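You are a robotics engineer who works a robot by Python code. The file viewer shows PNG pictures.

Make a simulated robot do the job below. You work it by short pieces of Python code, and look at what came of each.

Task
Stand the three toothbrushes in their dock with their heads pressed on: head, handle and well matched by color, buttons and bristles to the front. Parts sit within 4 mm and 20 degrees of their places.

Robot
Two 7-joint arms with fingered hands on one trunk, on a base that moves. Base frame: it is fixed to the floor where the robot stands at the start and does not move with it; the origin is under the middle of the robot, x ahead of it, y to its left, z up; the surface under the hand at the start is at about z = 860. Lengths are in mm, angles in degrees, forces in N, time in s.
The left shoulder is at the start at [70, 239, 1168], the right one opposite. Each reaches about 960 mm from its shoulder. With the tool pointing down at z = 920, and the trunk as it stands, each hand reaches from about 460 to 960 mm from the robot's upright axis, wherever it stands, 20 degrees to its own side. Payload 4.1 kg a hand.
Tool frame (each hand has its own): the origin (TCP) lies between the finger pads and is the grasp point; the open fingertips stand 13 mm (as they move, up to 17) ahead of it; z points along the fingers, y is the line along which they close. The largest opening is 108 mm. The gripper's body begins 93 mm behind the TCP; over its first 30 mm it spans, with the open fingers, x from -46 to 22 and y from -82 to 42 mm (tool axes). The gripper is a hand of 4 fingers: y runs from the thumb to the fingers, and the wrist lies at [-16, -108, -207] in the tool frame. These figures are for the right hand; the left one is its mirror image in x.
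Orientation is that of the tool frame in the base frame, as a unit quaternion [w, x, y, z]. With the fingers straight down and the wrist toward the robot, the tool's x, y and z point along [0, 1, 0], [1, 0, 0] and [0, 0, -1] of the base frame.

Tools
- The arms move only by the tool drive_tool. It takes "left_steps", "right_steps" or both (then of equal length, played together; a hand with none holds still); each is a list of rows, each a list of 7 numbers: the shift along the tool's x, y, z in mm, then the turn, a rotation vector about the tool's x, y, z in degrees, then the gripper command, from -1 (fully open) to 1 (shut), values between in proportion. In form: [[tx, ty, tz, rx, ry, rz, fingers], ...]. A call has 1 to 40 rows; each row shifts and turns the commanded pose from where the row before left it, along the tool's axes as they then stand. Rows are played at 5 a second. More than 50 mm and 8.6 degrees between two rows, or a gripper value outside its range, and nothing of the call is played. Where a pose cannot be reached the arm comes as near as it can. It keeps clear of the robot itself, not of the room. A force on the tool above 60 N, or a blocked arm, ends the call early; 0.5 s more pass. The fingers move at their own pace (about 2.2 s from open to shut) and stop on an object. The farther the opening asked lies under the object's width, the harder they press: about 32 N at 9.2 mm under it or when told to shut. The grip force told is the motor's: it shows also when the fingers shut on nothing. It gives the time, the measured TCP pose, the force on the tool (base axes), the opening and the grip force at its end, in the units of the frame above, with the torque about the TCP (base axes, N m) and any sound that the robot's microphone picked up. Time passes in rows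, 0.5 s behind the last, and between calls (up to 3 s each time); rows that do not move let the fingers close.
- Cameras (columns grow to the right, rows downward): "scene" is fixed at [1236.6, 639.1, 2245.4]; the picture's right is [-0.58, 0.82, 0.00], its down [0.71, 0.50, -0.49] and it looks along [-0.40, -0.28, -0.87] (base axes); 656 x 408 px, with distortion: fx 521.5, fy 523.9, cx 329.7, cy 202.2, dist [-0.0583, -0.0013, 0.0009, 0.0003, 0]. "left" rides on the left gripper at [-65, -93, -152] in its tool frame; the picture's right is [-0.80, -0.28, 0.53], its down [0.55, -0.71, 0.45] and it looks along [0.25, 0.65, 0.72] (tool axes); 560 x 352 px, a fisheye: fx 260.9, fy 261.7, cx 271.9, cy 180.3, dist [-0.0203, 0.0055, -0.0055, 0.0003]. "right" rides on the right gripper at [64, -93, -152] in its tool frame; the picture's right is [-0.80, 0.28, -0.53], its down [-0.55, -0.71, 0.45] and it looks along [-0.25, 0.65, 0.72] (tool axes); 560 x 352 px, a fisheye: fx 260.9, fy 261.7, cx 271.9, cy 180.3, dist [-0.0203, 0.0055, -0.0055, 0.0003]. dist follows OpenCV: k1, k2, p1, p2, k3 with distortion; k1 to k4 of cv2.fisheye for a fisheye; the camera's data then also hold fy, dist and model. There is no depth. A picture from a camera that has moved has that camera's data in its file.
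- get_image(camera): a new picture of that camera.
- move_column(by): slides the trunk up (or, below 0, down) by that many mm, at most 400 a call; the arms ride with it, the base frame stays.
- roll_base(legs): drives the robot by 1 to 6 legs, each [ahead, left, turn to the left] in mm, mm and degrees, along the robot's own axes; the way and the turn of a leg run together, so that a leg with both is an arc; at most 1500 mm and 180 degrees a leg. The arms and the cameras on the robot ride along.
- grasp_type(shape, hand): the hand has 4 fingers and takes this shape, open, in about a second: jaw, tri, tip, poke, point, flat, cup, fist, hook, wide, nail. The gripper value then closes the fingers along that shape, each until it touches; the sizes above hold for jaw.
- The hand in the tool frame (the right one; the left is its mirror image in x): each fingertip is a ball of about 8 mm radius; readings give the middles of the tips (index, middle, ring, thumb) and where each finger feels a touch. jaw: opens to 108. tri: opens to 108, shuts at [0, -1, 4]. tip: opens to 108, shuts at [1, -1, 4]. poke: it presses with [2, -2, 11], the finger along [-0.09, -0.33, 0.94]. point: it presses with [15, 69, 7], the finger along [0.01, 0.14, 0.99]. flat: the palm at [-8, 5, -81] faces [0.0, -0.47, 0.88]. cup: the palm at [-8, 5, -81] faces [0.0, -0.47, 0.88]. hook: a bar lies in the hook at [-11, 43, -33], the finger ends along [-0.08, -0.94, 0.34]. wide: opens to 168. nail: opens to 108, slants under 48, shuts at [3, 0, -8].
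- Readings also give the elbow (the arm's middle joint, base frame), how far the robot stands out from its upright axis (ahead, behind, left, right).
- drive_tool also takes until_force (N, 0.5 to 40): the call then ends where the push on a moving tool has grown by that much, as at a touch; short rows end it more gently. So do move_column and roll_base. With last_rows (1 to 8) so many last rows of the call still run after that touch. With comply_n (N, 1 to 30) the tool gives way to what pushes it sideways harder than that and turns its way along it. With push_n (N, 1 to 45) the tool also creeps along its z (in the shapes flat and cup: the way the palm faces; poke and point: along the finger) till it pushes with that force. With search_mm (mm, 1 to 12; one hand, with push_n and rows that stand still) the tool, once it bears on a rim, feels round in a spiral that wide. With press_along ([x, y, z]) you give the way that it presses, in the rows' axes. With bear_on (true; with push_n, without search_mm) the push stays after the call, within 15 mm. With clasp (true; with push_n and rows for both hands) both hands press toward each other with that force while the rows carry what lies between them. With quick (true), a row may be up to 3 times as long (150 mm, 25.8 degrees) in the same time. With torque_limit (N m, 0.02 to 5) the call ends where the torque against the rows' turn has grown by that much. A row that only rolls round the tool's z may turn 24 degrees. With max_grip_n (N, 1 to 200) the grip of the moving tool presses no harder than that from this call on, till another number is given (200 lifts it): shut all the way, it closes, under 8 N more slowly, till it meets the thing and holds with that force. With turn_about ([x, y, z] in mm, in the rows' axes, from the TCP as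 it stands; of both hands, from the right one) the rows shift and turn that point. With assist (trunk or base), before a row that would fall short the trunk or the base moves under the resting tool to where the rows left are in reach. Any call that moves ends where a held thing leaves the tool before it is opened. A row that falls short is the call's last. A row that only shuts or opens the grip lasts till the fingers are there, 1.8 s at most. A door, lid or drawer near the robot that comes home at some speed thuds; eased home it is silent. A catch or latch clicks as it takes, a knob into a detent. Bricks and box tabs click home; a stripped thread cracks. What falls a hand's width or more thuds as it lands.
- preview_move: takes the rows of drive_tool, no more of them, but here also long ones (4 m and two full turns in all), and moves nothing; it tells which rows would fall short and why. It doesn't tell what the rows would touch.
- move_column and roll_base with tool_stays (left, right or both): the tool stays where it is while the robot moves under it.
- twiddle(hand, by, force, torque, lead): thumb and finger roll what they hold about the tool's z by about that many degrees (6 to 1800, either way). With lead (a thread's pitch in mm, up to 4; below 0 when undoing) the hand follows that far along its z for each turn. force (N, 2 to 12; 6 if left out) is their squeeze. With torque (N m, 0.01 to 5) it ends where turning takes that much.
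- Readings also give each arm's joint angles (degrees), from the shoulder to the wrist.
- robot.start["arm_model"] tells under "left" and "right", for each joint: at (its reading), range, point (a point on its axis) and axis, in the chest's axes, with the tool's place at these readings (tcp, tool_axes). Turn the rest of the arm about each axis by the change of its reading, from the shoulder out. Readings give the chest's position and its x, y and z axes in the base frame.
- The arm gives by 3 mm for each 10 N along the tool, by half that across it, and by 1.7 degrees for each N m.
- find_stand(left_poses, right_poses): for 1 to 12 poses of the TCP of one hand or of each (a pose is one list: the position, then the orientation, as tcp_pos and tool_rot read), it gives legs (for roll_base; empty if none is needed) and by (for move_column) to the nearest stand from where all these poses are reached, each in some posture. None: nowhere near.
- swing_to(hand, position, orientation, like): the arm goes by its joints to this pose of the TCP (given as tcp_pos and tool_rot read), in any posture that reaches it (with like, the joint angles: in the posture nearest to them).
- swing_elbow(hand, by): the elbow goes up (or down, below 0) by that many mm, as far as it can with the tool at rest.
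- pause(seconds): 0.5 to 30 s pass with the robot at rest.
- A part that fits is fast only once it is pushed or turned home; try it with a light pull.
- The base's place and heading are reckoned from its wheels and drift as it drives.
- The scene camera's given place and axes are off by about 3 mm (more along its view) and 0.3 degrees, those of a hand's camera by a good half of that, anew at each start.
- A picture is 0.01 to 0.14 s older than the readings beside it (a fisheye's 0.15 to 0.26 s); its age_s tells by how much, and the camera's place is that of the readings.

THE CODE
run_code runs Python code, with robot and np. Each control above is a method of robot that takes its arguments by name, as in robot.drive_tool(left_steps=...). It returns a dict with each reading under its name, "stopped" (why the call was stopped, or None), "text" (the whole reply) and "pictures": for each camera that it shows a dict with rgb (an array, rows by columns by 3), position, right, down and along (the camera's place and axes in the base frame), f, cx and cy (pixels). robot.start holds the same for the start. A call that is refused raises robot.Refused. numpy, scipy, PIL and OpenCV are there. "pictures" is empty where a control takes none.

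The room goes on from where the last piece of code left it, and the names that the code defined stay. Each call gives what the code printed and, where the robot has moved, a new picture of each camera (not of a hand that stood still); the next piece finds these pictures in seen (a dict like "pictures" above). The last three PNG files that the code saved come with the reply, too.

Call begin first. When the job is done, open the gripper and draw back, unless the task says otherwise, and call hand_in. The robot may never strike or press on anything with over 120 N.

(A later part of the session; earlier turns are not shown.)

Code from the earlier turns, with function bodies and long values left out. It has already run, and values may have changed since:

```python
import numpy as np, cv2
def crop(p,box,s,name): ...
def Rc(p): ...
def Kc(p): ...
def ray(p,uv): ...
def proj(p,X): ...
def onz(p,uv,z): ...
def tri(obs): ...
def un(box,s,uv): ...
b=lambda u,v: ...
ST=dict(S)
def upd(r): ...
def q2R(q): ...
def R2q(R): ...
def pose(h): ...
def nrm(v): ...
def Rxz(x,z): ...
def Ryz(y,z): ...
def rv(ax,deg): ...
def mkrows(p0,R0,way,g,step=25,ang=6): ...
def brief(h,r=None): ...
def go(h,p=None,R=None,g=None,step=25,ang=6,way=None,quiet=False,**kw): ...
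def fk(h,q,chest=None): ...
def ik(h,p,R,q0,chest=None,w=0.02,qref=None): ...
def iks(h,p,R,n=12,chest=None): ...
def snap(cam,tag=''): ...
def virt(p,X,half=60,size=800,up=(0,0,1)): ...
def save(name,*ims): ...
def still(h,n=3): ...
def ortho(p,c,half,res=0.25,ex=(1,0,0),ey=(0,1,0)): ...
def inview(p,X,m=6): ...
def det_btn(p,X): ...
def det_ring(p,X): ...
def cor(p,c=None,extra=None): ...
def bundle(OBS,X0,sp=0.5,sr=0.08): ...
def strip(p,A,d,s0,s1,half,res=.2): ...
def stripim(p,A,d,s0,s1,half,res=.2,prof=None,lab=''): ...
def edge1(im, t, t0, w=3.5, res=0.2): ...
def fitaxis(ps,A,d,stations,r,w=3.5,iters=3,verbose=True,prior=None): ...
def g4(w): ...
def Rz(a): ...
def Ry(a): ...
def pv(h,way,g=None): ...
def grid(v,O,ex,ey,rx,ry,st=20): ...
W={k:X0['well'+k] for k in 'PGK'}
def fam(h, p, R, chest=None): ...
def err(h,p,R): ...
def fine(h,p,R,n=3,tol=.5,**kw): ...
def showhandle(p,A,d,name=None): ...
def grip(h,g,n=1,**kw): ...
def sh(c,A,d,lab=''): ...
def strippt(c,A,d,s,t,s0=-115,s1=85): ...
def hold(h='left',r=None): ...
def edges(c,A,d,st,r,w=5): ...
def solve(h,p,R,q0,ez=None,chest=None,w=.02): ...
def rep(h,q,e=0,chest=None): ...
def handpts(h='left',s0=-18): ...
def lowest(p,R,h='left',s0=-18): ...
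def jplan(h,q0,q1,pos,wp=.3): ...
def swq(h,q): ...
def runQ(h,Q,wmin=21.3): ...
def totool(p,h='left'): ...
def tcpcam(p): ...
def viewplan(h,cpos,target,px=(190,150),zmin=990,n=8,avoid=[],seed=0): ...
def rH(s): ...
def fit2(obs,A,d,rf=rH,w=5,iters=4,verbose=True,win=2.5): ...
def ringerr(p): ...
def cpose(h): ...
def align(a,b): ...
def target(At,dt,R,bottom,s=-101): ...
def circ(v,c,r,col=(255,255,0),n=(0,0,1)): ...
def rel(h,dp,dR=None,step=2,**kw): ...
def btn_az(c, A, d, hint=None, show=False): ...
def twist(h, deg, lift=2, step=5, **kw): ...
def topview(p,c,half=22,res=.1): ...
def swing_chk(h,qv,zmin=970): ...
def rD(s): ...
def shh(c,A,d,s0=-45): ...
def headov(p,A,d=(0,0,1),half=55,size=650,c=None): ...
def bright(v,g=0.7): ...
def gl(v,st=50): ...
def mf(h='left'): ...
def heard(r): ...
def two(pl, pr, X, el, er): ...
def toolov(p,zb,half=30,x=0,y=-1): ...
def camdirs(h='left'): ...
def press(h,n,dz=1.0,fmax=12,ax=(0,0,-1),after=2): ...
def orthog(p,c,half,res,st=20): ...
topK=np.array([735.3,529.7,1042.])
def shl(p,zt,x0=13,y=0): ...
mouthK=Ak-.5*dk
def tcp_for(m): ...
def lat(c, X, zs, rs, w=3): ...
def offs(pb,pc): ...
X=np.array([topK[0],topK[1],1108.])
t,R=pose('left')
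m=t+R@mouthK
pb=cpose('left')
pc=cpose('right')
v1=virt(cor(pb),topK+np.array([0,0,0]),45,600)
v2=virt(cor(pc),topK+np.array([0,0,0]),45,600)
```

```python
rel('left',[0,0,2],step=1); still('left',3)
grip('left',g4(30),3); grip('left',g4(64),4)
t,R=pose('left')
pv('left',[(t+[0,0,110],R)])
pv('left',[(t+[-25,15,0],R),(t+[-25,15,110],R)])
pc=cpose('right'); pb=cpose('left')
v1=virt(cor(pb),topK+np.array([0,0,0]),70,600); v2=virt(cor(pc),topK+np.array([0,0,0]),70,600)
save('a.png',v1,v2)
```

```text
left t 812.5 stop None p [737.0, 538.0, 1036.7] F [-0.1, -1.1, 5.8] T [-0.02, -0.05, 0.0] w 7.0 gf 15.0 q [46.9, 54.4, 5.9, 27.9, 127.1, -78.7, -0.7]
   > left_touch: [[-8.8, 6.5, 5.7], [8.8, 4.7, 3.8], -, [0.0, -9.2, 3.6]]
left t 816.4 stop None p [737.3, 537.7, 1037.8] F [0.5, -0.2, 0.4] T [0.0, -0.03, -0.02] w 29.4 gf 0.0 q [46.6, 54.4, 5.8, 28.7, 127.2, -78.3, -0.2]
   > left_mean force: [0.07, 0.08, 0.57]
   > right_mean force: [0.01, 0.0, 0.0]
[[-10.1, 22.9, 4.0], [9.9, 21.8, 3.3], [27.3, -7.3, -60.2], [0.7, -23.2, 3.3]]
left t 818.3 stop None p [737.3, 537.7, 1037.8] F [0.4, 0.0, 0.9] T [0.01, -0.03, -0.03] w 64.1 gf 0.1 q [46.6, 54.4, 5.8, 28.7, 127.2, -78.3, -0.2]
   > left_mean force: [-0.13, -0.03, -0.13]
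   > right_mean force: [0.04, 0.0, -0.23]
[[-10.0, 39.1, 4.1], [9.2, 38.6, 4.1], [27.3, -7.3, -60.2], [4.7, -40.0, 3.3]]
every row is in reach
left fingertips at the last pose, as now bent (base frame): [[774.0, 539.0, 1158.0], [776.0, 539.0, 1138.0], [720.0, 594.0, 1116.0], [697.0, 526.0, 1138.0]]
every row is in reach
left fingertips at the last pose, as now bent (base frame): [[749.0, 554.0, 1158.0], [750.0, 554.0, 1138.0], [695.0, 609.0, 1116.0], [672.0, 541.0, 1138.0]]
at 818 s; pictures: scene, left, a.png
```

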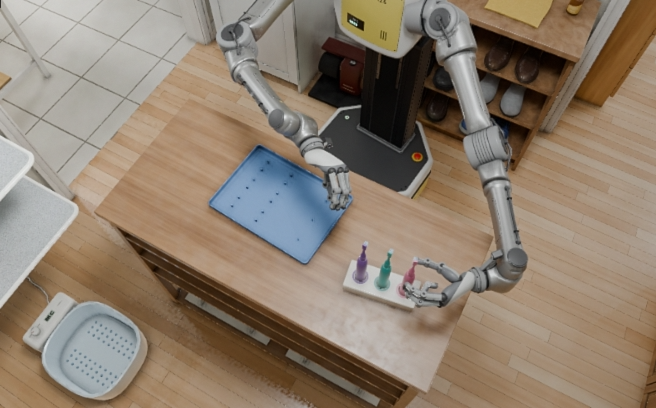

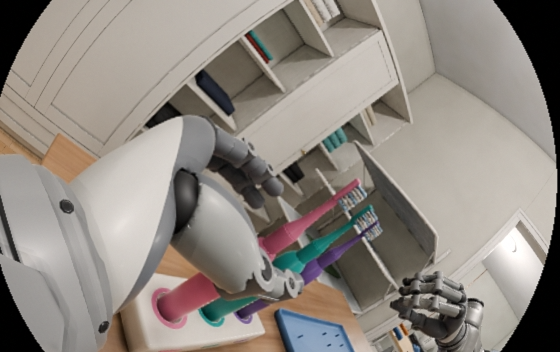

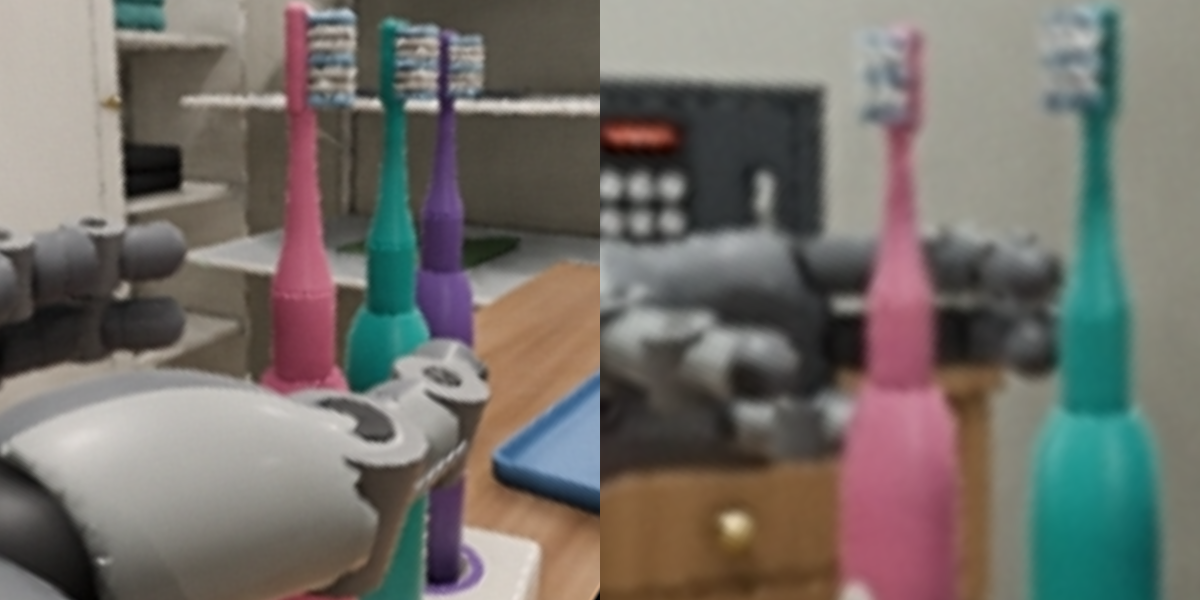

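```python
t,R=pose('left')
go('left',t+[0,0,135],R,step=8,until_force=4)
pb=cpose('left'); pc=cpose('right')
print(pose('right'))
```

```text
left t 824.1 stop None p [736.1, 534.0, 1169.8] F [1.0, -0.2, -0.4] T [-0.02, -0.01, 0.0] w 64.2 gf 0.0 q [44.2, 62.8, 2.5, 50.4, 131.0, -68.1, 18.5]
(array([ 708.45 ,  287.813, 1078.266]), array([[-0.775, -0.043,  0.63 ],
       [ 0.414,  0.72 ,  0.558],
       [-0.477,  0.693, -0.54 ]]))
at 824 s; pictures: scene, left
```

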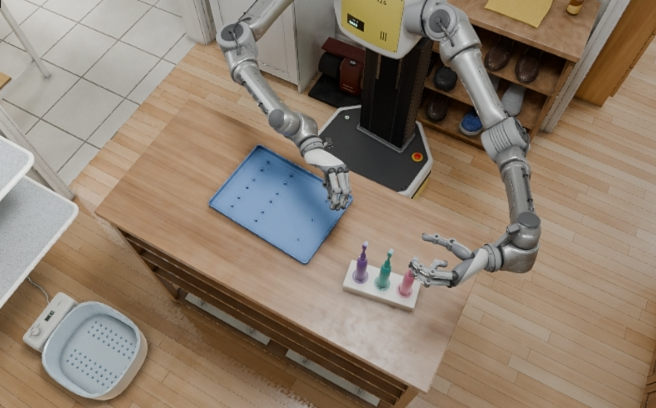

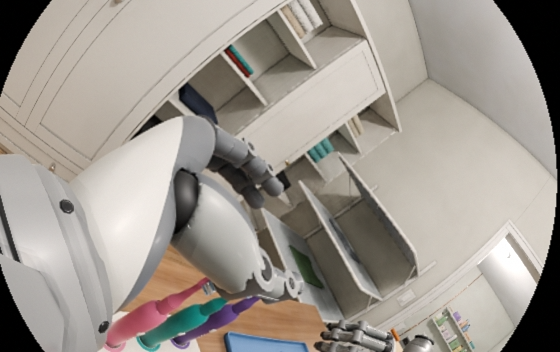

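```python
t,R=pose('left')
pv('left',[(t+[-170,20,30],R)])
go('left',t+[-170,20,30],R,step=20)
C=np.array([752.3,470.2,1020.]); fr=np.array([np.cos(np.radians(196)),np.sin(np.radians(196)),0])
av=[(np.array([*W[k][:2],z]),70) for k in 'PGK' for z in (950,1020,1100)]+[(pose('right')[0],120)]
qv=viewplan('left',C+fr*290+[0,0,50],C,px=(370,150),avoid=av,zmin=960,n=14)
```

```text
every row is in reach
left fingertips at the last pose, as now bent (base frame): [[604.0, 558.0, 1213.0], [605.0, 558.0, 1193.0], [549.0, 612.0, 1171.0], [527.0, 545.0, 1193.0]]
left t 826.5 stop None p [565.6, 554.7, 1200.8] F [0.0, -0.7, 0.2] T [-0.01, 0.03, 0.0] w 64.2 gf 0.1 q [5.7, 70.3, 29.5, 84.0, 139.5, -61.7, 30.0]
12 [ -0.  62.  -7. 123. -11. -58.  71.] tcp [ 605.  518. 1030.] cam [ 472.  391. 1073.] wr [ 395.  445. 1103.] elb [ 102.  575. 1000.] z [ 0.64  0.29 -0.72]
12 [ -0.  62.  -7. 123. -11. -58.  71.] tcp [ 605.  518. 1030.] cam [ 472.  391. 1073.] wr [ 395.  445. 1103.] elb [ 102.  575. 1000.] z [ 0.64  0.29 -0.72]
12 [ -0.  62.  -7. 123. -11. -58.  71.] tcp [ 605.  518. 1030.] cam [ 472.  391. 1073.] wr [ 395.  445. 1103.] elb [ 102.  575. 1000.] z [ 0.64  0.29 -0.72]
at 827 s; pictures: scene, left
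```

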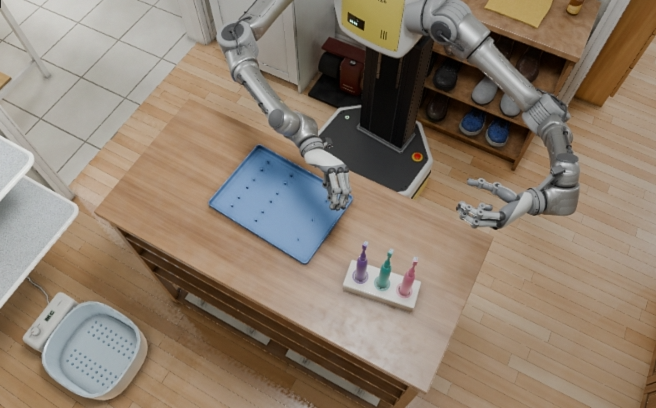

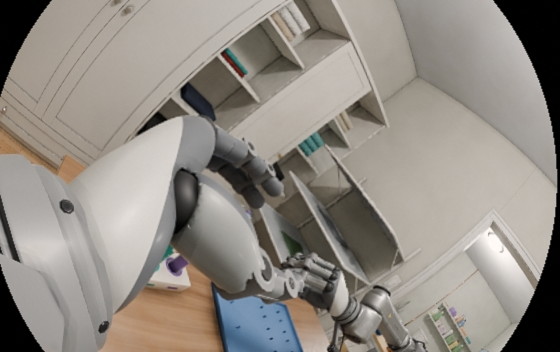

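```python
def clear(h,qv,qc=None):
    qc=np.array(ST[h+'_joint angles']) if qc is None else qc; sx=1 if h=='left' else -1
    HP=np.array([[0,78,4],[0,-70,4],[sx*50,65,0],[sx*16,-108,-207],[-sx*65,-93,-152],[0,60,-70]],float); HR=np.array([15,15,15,60,30,30])
    B=np.array([[*W[k][:2],z] for k in 'PGK' for z in range(900,1111,15)])
    o='right' if h=='left' else 'left'; po,Ro=pose(o); O=po+(HP*[-1,1,1])@Ro.T
    for t in np.linspace(0,1,11):
        p,R,P=fk(h,qc+(qv-qc)*t); X=p+HP@R.T
        print(round(t,1),p.round(),'brush',round((np.linalg.norm(X[:,None]-B,axis=2)-HR[:,None]).min()-14),'zmin',round((X[:,2]-HR).min()),'other',round((np.linalg.norm(X[:,None]-O,axis=2)-HR[:,None]-HR[None]).min()),'elb',P[3].round())
clear('left',qv)
```

```text
0.0 [ 563.  552. 1203.] brush 91 zmin 1114 other 202 elb [ 122.  605. 1074.]
0.1 [ 581.  549. 1133.] brush 58 zmin 1068 other 193 elb [ 121.  602. 1067.]
0.2 [ 591.  554. 1073.] brush 54 zmin 1007 other 211 elb [ 120.  600. 1059.]
0.3 [ 596.  564. 1025.] brush 62 zmin 963 other 243 elb [ 119.  597. 1052.]
0.4 [599. 576. 990.] brush 75 zmin 938 other 263 elb [ 117.  595. 1044.]
0.5 [601. 586. 970.] brush 86 zmin 930 other 249 elb [ 115.  592. 1037.]
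0.6 [604. 591. 962.] brush 91 zmin 934 other 228 elb [ 113.  589. 1029.]
0.7 [607. 588. 967.] brush 87 zmin 929 other 207 elb [ 110.  585. 1022.]
0.8 [610. 575. 981.] brush 74 zmin 933 other 188 elb [ 108.  582. 1014.]
0.9 [ 610.  552. 1003.] brush 55 zmin 945 other 175 elb [ 105.  579. 1007.]
1.0 [ 605.  518. 1030.] brush 47 zmin 963 other 154 elb [ 102.  575. 1000.]
at 827 s; pictures: none, as the robot has not moved
```

```python
pf,Rf,_=fk('left',qv)
s=solve('left',pf+[-50,20,160],Rf,qv); print(s)
```

```text
(array([ -3.976,  76.1  ,  16.439, 133.903,  16.354, -67.895,  64.343]), np.float64(0.009628649708806366))
at 827 s; pictures: none, as the robot has not moved
```

```python
qm=s[0]; clear('left',qm)
```

```text
0.0 [ 563.  552. 1203.] brush 91 zmin 1114 other 202 elb [ 122.  605. 1074.]
0.1 [ 570.  542. 1163.] brush 77 zmin 1100 other 189 elb [ 118.  606. 1077.]
0.2 [ 573.  541. 1129.] brush 62 zmin 1067 other 188 elb [ 114.  607. 1079.]
0.3 [ 575.  546. 1104.] brush 63 zmin 1047 other 199 elb [ 111.  608. 1082.]
0.4 [ 576.  555. 1088.] brush 71 zmin 1040 other 215 elb [ 107.  609. 1084.]
0.5 [ 576.  565. 1083.] brush 79 zmin 1046 other 228 elb [ 103.  610. 1087.]
0.6 [ 575.  572. 1089.] brush 87 zmin 1057 other 237 elb [ 100.  611. 1089.]
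0.7 [ 574.  575. 1104.] brush 93 zmin 1064 other 239 elb [  97.  612. 1092.]
0.8 [ 571.  571. 1127.] brush 103 zmin 1078 other 227 elb [  93.  613. 1095.]
0.9 [ 565.  559. 1156.] brush 122 zmin 1098 other 219 elb [  90.  614. 1097.]
1.0 [ 555.  538. 1190.] brush 155 zmin 1123 other 218 elb [  87.  614. 1100.]
at 827 s; pictures: none, as the robot has not moved
```

```python
t,R=pose('left'); go('left',t+[-60,10,20],R,step=20)
qm=solve('left',pf+[-70,30,170],Rf,qm)[0]; clear('left',qm)
swq('left',qm); brief('left')
pv('left',[(pf,Rf)])
```

```text
left t 827.9 stop None p [504.3, 564.4, 1218.8] F [0.2, 0.4, 0.8] T [0.0, 0.06, 0.01] w 64.2 gf 0.0 q [-5.4, 70.2, 41.7, 89.7, 141.7, -63.7, 33.1]
0.0 [ 502.  562. 1222.] brush 155 zmin 1134 other 240 elb [  72.  608. 1074.]
0.1 [ 515.  552. 1182.] brush 135 zmin 1119 other 223 elb [  72.  608. 1076.]
0.2 [ 524.  551. 1148.] brush 115 zmin 1086 other 216 elb [  72.  609. 1078.]
0.3 [ 531.  555. 1122.] brush 108 zmin 1065 other 222 elb [  71.  610. 1081.]
0.4 [ 536.  563. 1106.] brush 110 zmin 1057 other 233 elb [  71.  610. 1083.]
0.5 [ 540.  572. 1100.] brush 114 zmin 1062 other 244 elb [  71.  611. 1085.]
0.6 [ 543.  579. 1104.] brush 118 zmin 1072 other 251 elb [  71.  612. 1087.]
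0.7 [ 545.  581. 1118.] brush 122 zmin 1077 other 254 elb [  71.  612. 1089.]
0.8 [ 545.  578. 1139.] brush 131 zmin 1090 other 253 elb [  70.  613. 1091.]
0.9 [ 542.  567. 1167.] brush 149 zmin 1109 other 246 elb [  70.  613. 1094.]
1.0 [ 535.  548. 1200.] brush 178 zmin 1133 other 243 elb [  70.  614. 1096.]
dt 3.1 dq [-31.  16.  16.  -2.  -6.  11.  24.] p [534.3, 547.4, 1200.3] w 64.7 [] None
left t 831.0 stop None p [534.3, 547.4, 1200.3] F [-0.1, -0.6, -0.8] T [0.0, -0.03, -0.01] w 64.7 gf 0.1 q [-39.3, 91.1, 39.5, 133.5, 13.8, -56.7, 85.1]
every row is in reach
left fingertips at the last pose, as now bent (base frame): [[638.0, 521.0, 1054.0], [630.0, 540.0, 1054.0], [551.0, 525.0, 1067.0], [579.0, 514.0, 999.0]]
at 831 s; pictures: scene, left
```

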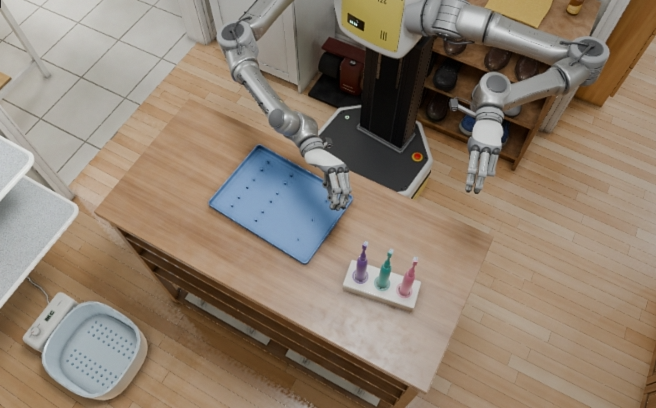

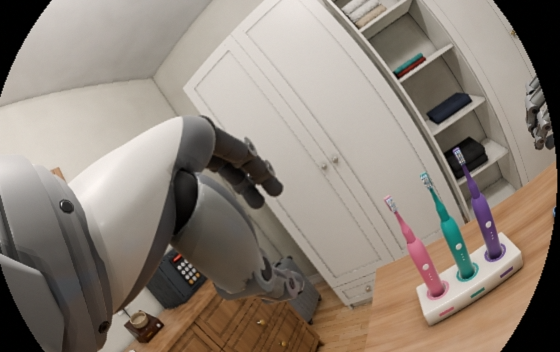

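```python
go('left',pf,Rf,step=15,until_force=5)
still('left',2)
p1=cpose('left'); c=cor(p1); print(c['position'].round())
v=virt(c,[752.3,470.2,990],135,900); save('a.png',v)
ims=[]
for k in 'KGP':
    X=np.array([*W[k][:2],1094.]); d=c['position']-X
    print(k,'cam az',np.degrees(np.arctan2(d[1],d[0]))%360, btn_az(c,np.array([*W[k][:2],973.]),[0,0,1],hint=196)[:-1])
    ims.append(virt(c,X,18,400))
save('b.png',*ims)
```

```text
left t 839.5 stop None p [604.2, 517.9, 1029.8] F [0.0, 0.6, 0.1] T [0.0, -0.01, 0.01] w 64.7 gf 0.0 q [-55.0, 129.7, 9.3, 118.4, -19.9, -63.5, 151.1]
[ 469.  390. 1072.]
K cam az 207.68857540108777 (np.float64(196.4), np.float64(-0.3), 'cam az', 208, 'span', 39)
G cam az 195.78949546464784 (np.float64(195.3), np.float64(-0.8), 'cam az', 196, 'span', 41)
P cam az 183.90339147240672 (np.float64(190.8), np.float64(-0.5), 'cam az', 184, 'span', 41)
at 840 s; pictures: scene, left, a.png, b.png
```

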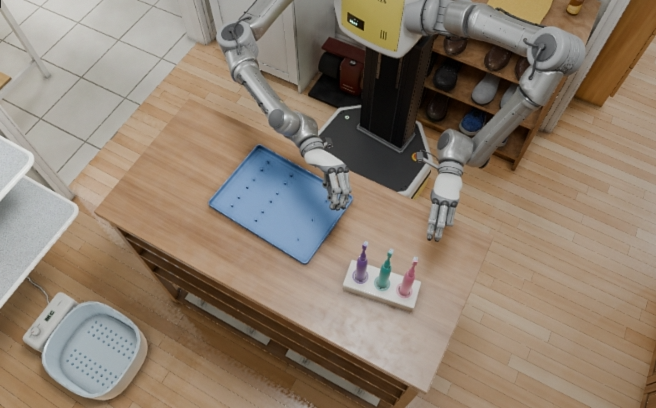

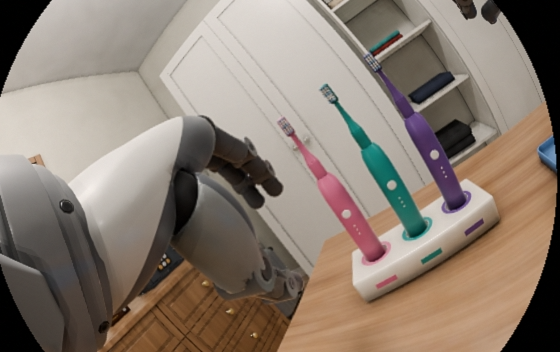

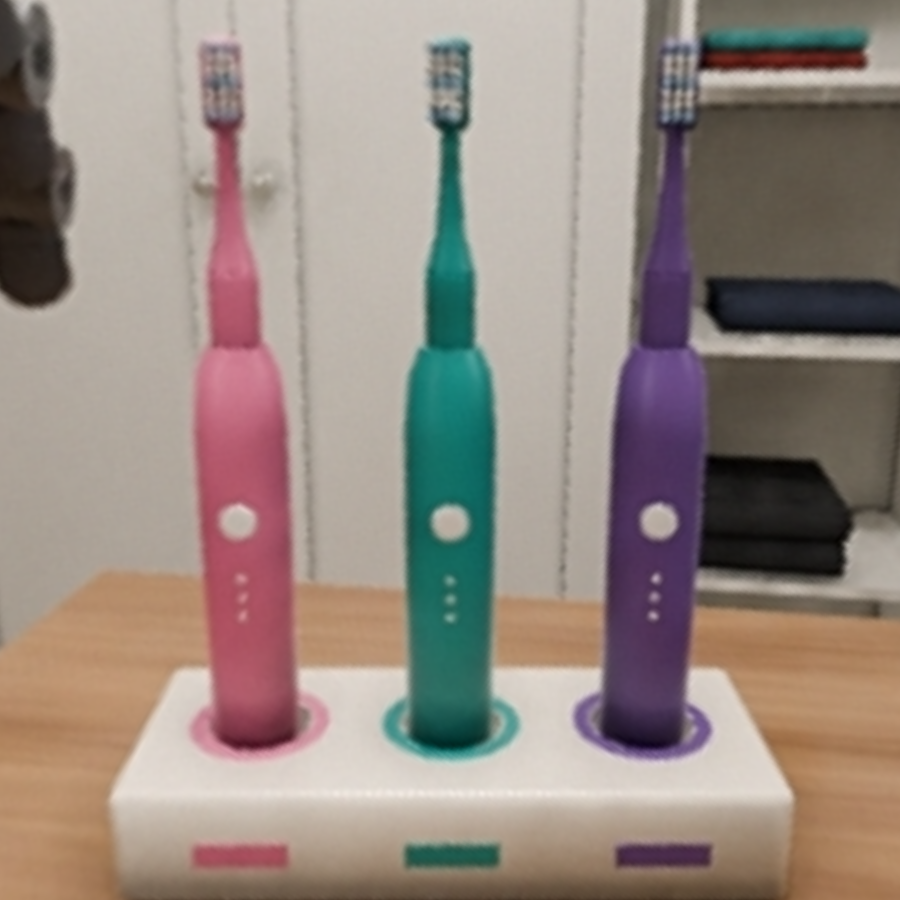

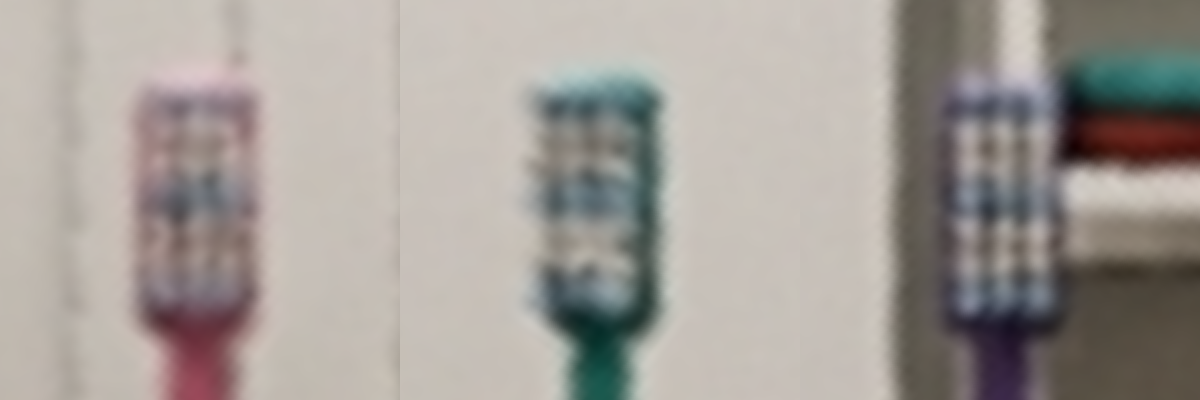

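```python
t,R=pose('left'); pv('left',[(t+[-70,20,130],R)])
go('left',t+[-70,20,130],R,step=15,until_force=6)
t,R=pose('right'); print(t)
pv('right',[(t+[-80,-220,60],R)])
go('right',t+[-80,-220,60],R,step=15,until_force=6)
grip('right',-1,3); grip('left',-1,3)
r=robot.pause(seconds=3); print(heard(r))
p1=cpose('left'); p2=cpose('right')
s0=robot.start['pictures']['scene']; s1=snap('scene')
a=np.asarray(s0['rgb'])[120:330,190:450].astype(np.uint8); b=np.asarray(s1['rgb'])[120:330,190:450].astype(np.uint8)
save('a.png',cv2.resize(a,None,fx=2.5,fy=2.5,interpolation=cv2.INTER_CUBIC),cv2.resize(b,None,fx=2.5,fy=2.5,interpolation=cv2.INTER_CUBIC))
save('b.png',virt(cor(p1),[752.3,470.2,990],135,600),virt(cor(p2),[752.3,470.2,990],135,600))
save('c.png',np.asarray(s0['rgb']).astype(np.uint8),np.asarray(s1['rgb']).astype(np.uint8))
```

```text
every row is in reach
left fingertips at the last pose, as now bent (base frame): [[568.0, 541.0, 1184.0], [560.0, 560.0, 1184.0], [481.0, 545.0, 1198.0], [509.0, 534.0, 1129.0]]
left t 846.5 stop None p [535.7, 540.3, 1160.2] F [-0.5, 0.1, -0.1] T [0.0, 0.01, 0.02] w 64.7 gf 0.0 q [-36.8, 90.6, 29.8, 134.0, 5.3, -56.4, 90.2]
[ 708.   288.  1078.4]
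every row is in reach
right fingertips at the last pose, as now bent (base frame): [[624.0, 81.0, 1140.0], [638.0, 74.0, 1149.0], [648.0, 65.0, 1159.0], [629.0, 61.0, 1128.0]]
right t 856.7 stop None p [626.5, 67.5, 1137.1] F [-1.3, -1.2, 0.3] T [0.02, -0.01, 0.02] w 7.6 gf 0.0 q [76.0, 54.2, -61.7, 110.0, -141.9, 11.4, -155.3]
right t 859.2 stop None p [626.4, 67.4, 1137.1] F [0.2, 0.1, -0.3] T [0.0, -0.04, -0.01] w 104.2 gf 0.1 q [76.1, 54.2, -61.7, 110.0, -141.9, 11.4, -155.3]
   > left_mean force: [-0.01, 0.18, 0.05]
   > right_mean force: [-0.09, 0.03, 0.11]
[[9.8, 62.3, 4.1], [-9.6, 62.3, 3.8], [-27.1, 61.8, 0.2], [-6.4, -61.7, 2.2]]
left t 860.9 stop None p [536.0, 540.5, 1160.3] F [0.0, -1.0, 0.2] T [0.03, 0.01, 0.0] w 104.2 gf 0.0 q [-36.8, 90.5, 29.7, 133.7, 5.3, -56.2, 90.2]
   > left_mean force: [0.14, -0.08, -0.06]
   > right_mean force: [0.2, 0.12, -0.06]
[[-9.7, 61.3, 3.6], [9.0, 62.5, 4.3], [27.3, -7.3, -60.2], [6.7, -61.2, 2.1]]
[]
at 864 s; pictures: scene, right, left, a.png, b.png, c.png
```

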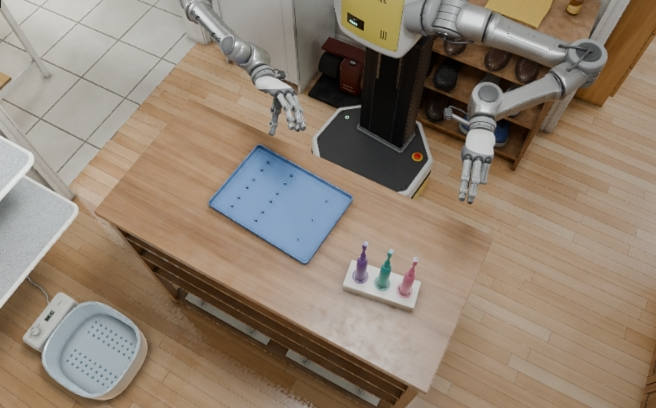

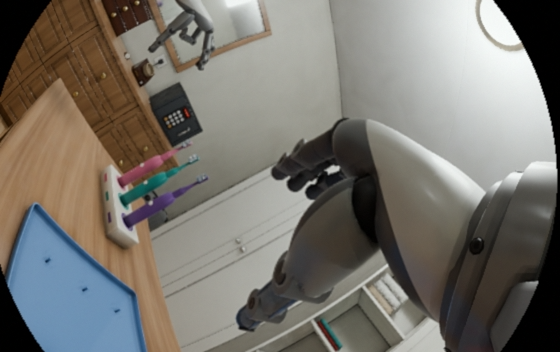

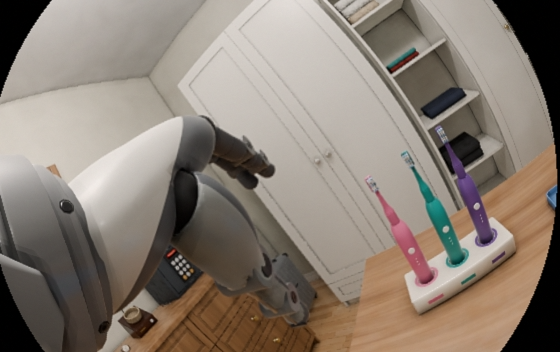

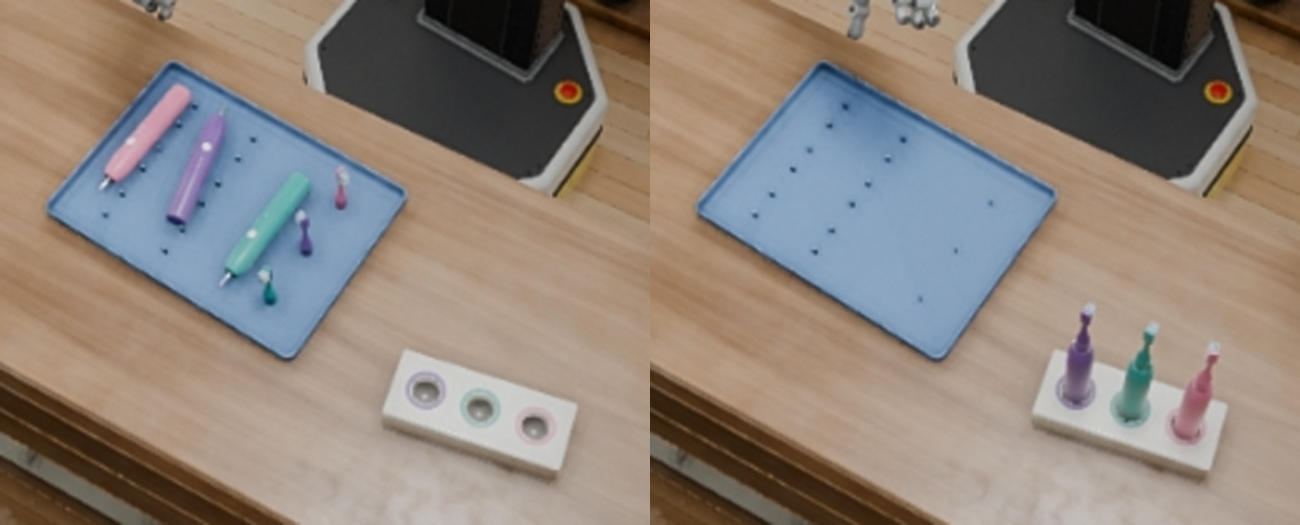

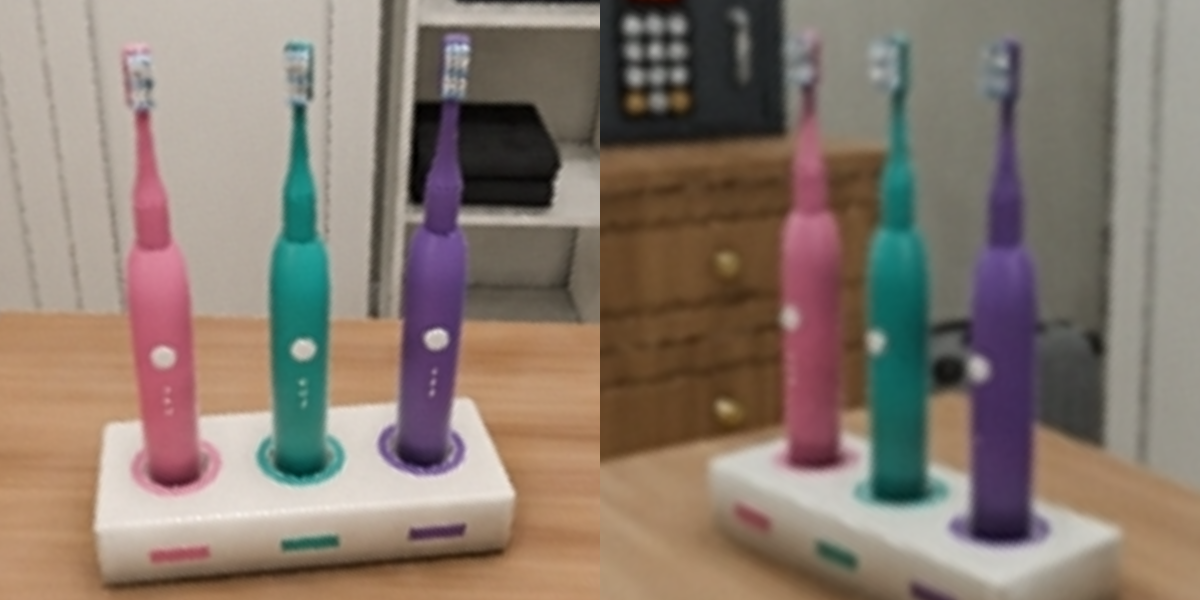

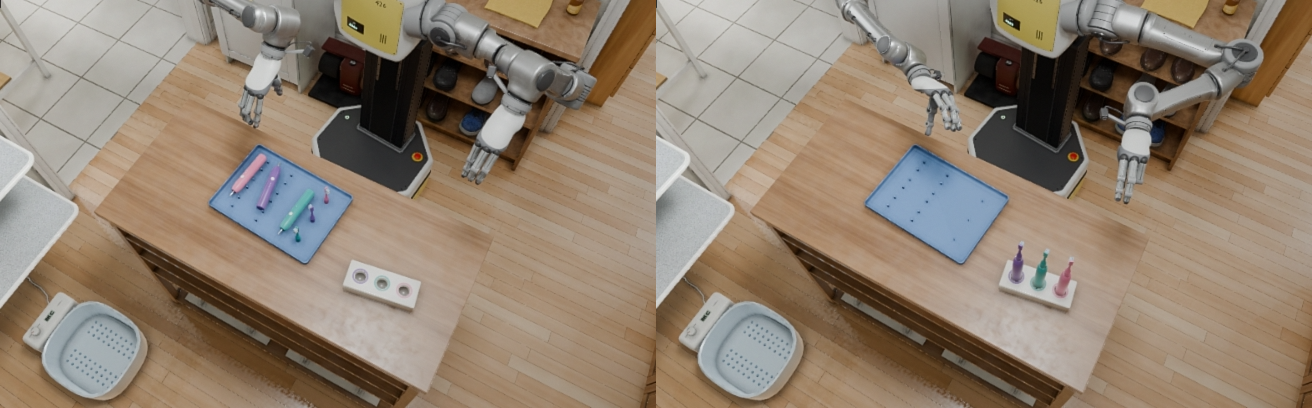

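Request:
hand_in()

```text
Handed in.
```

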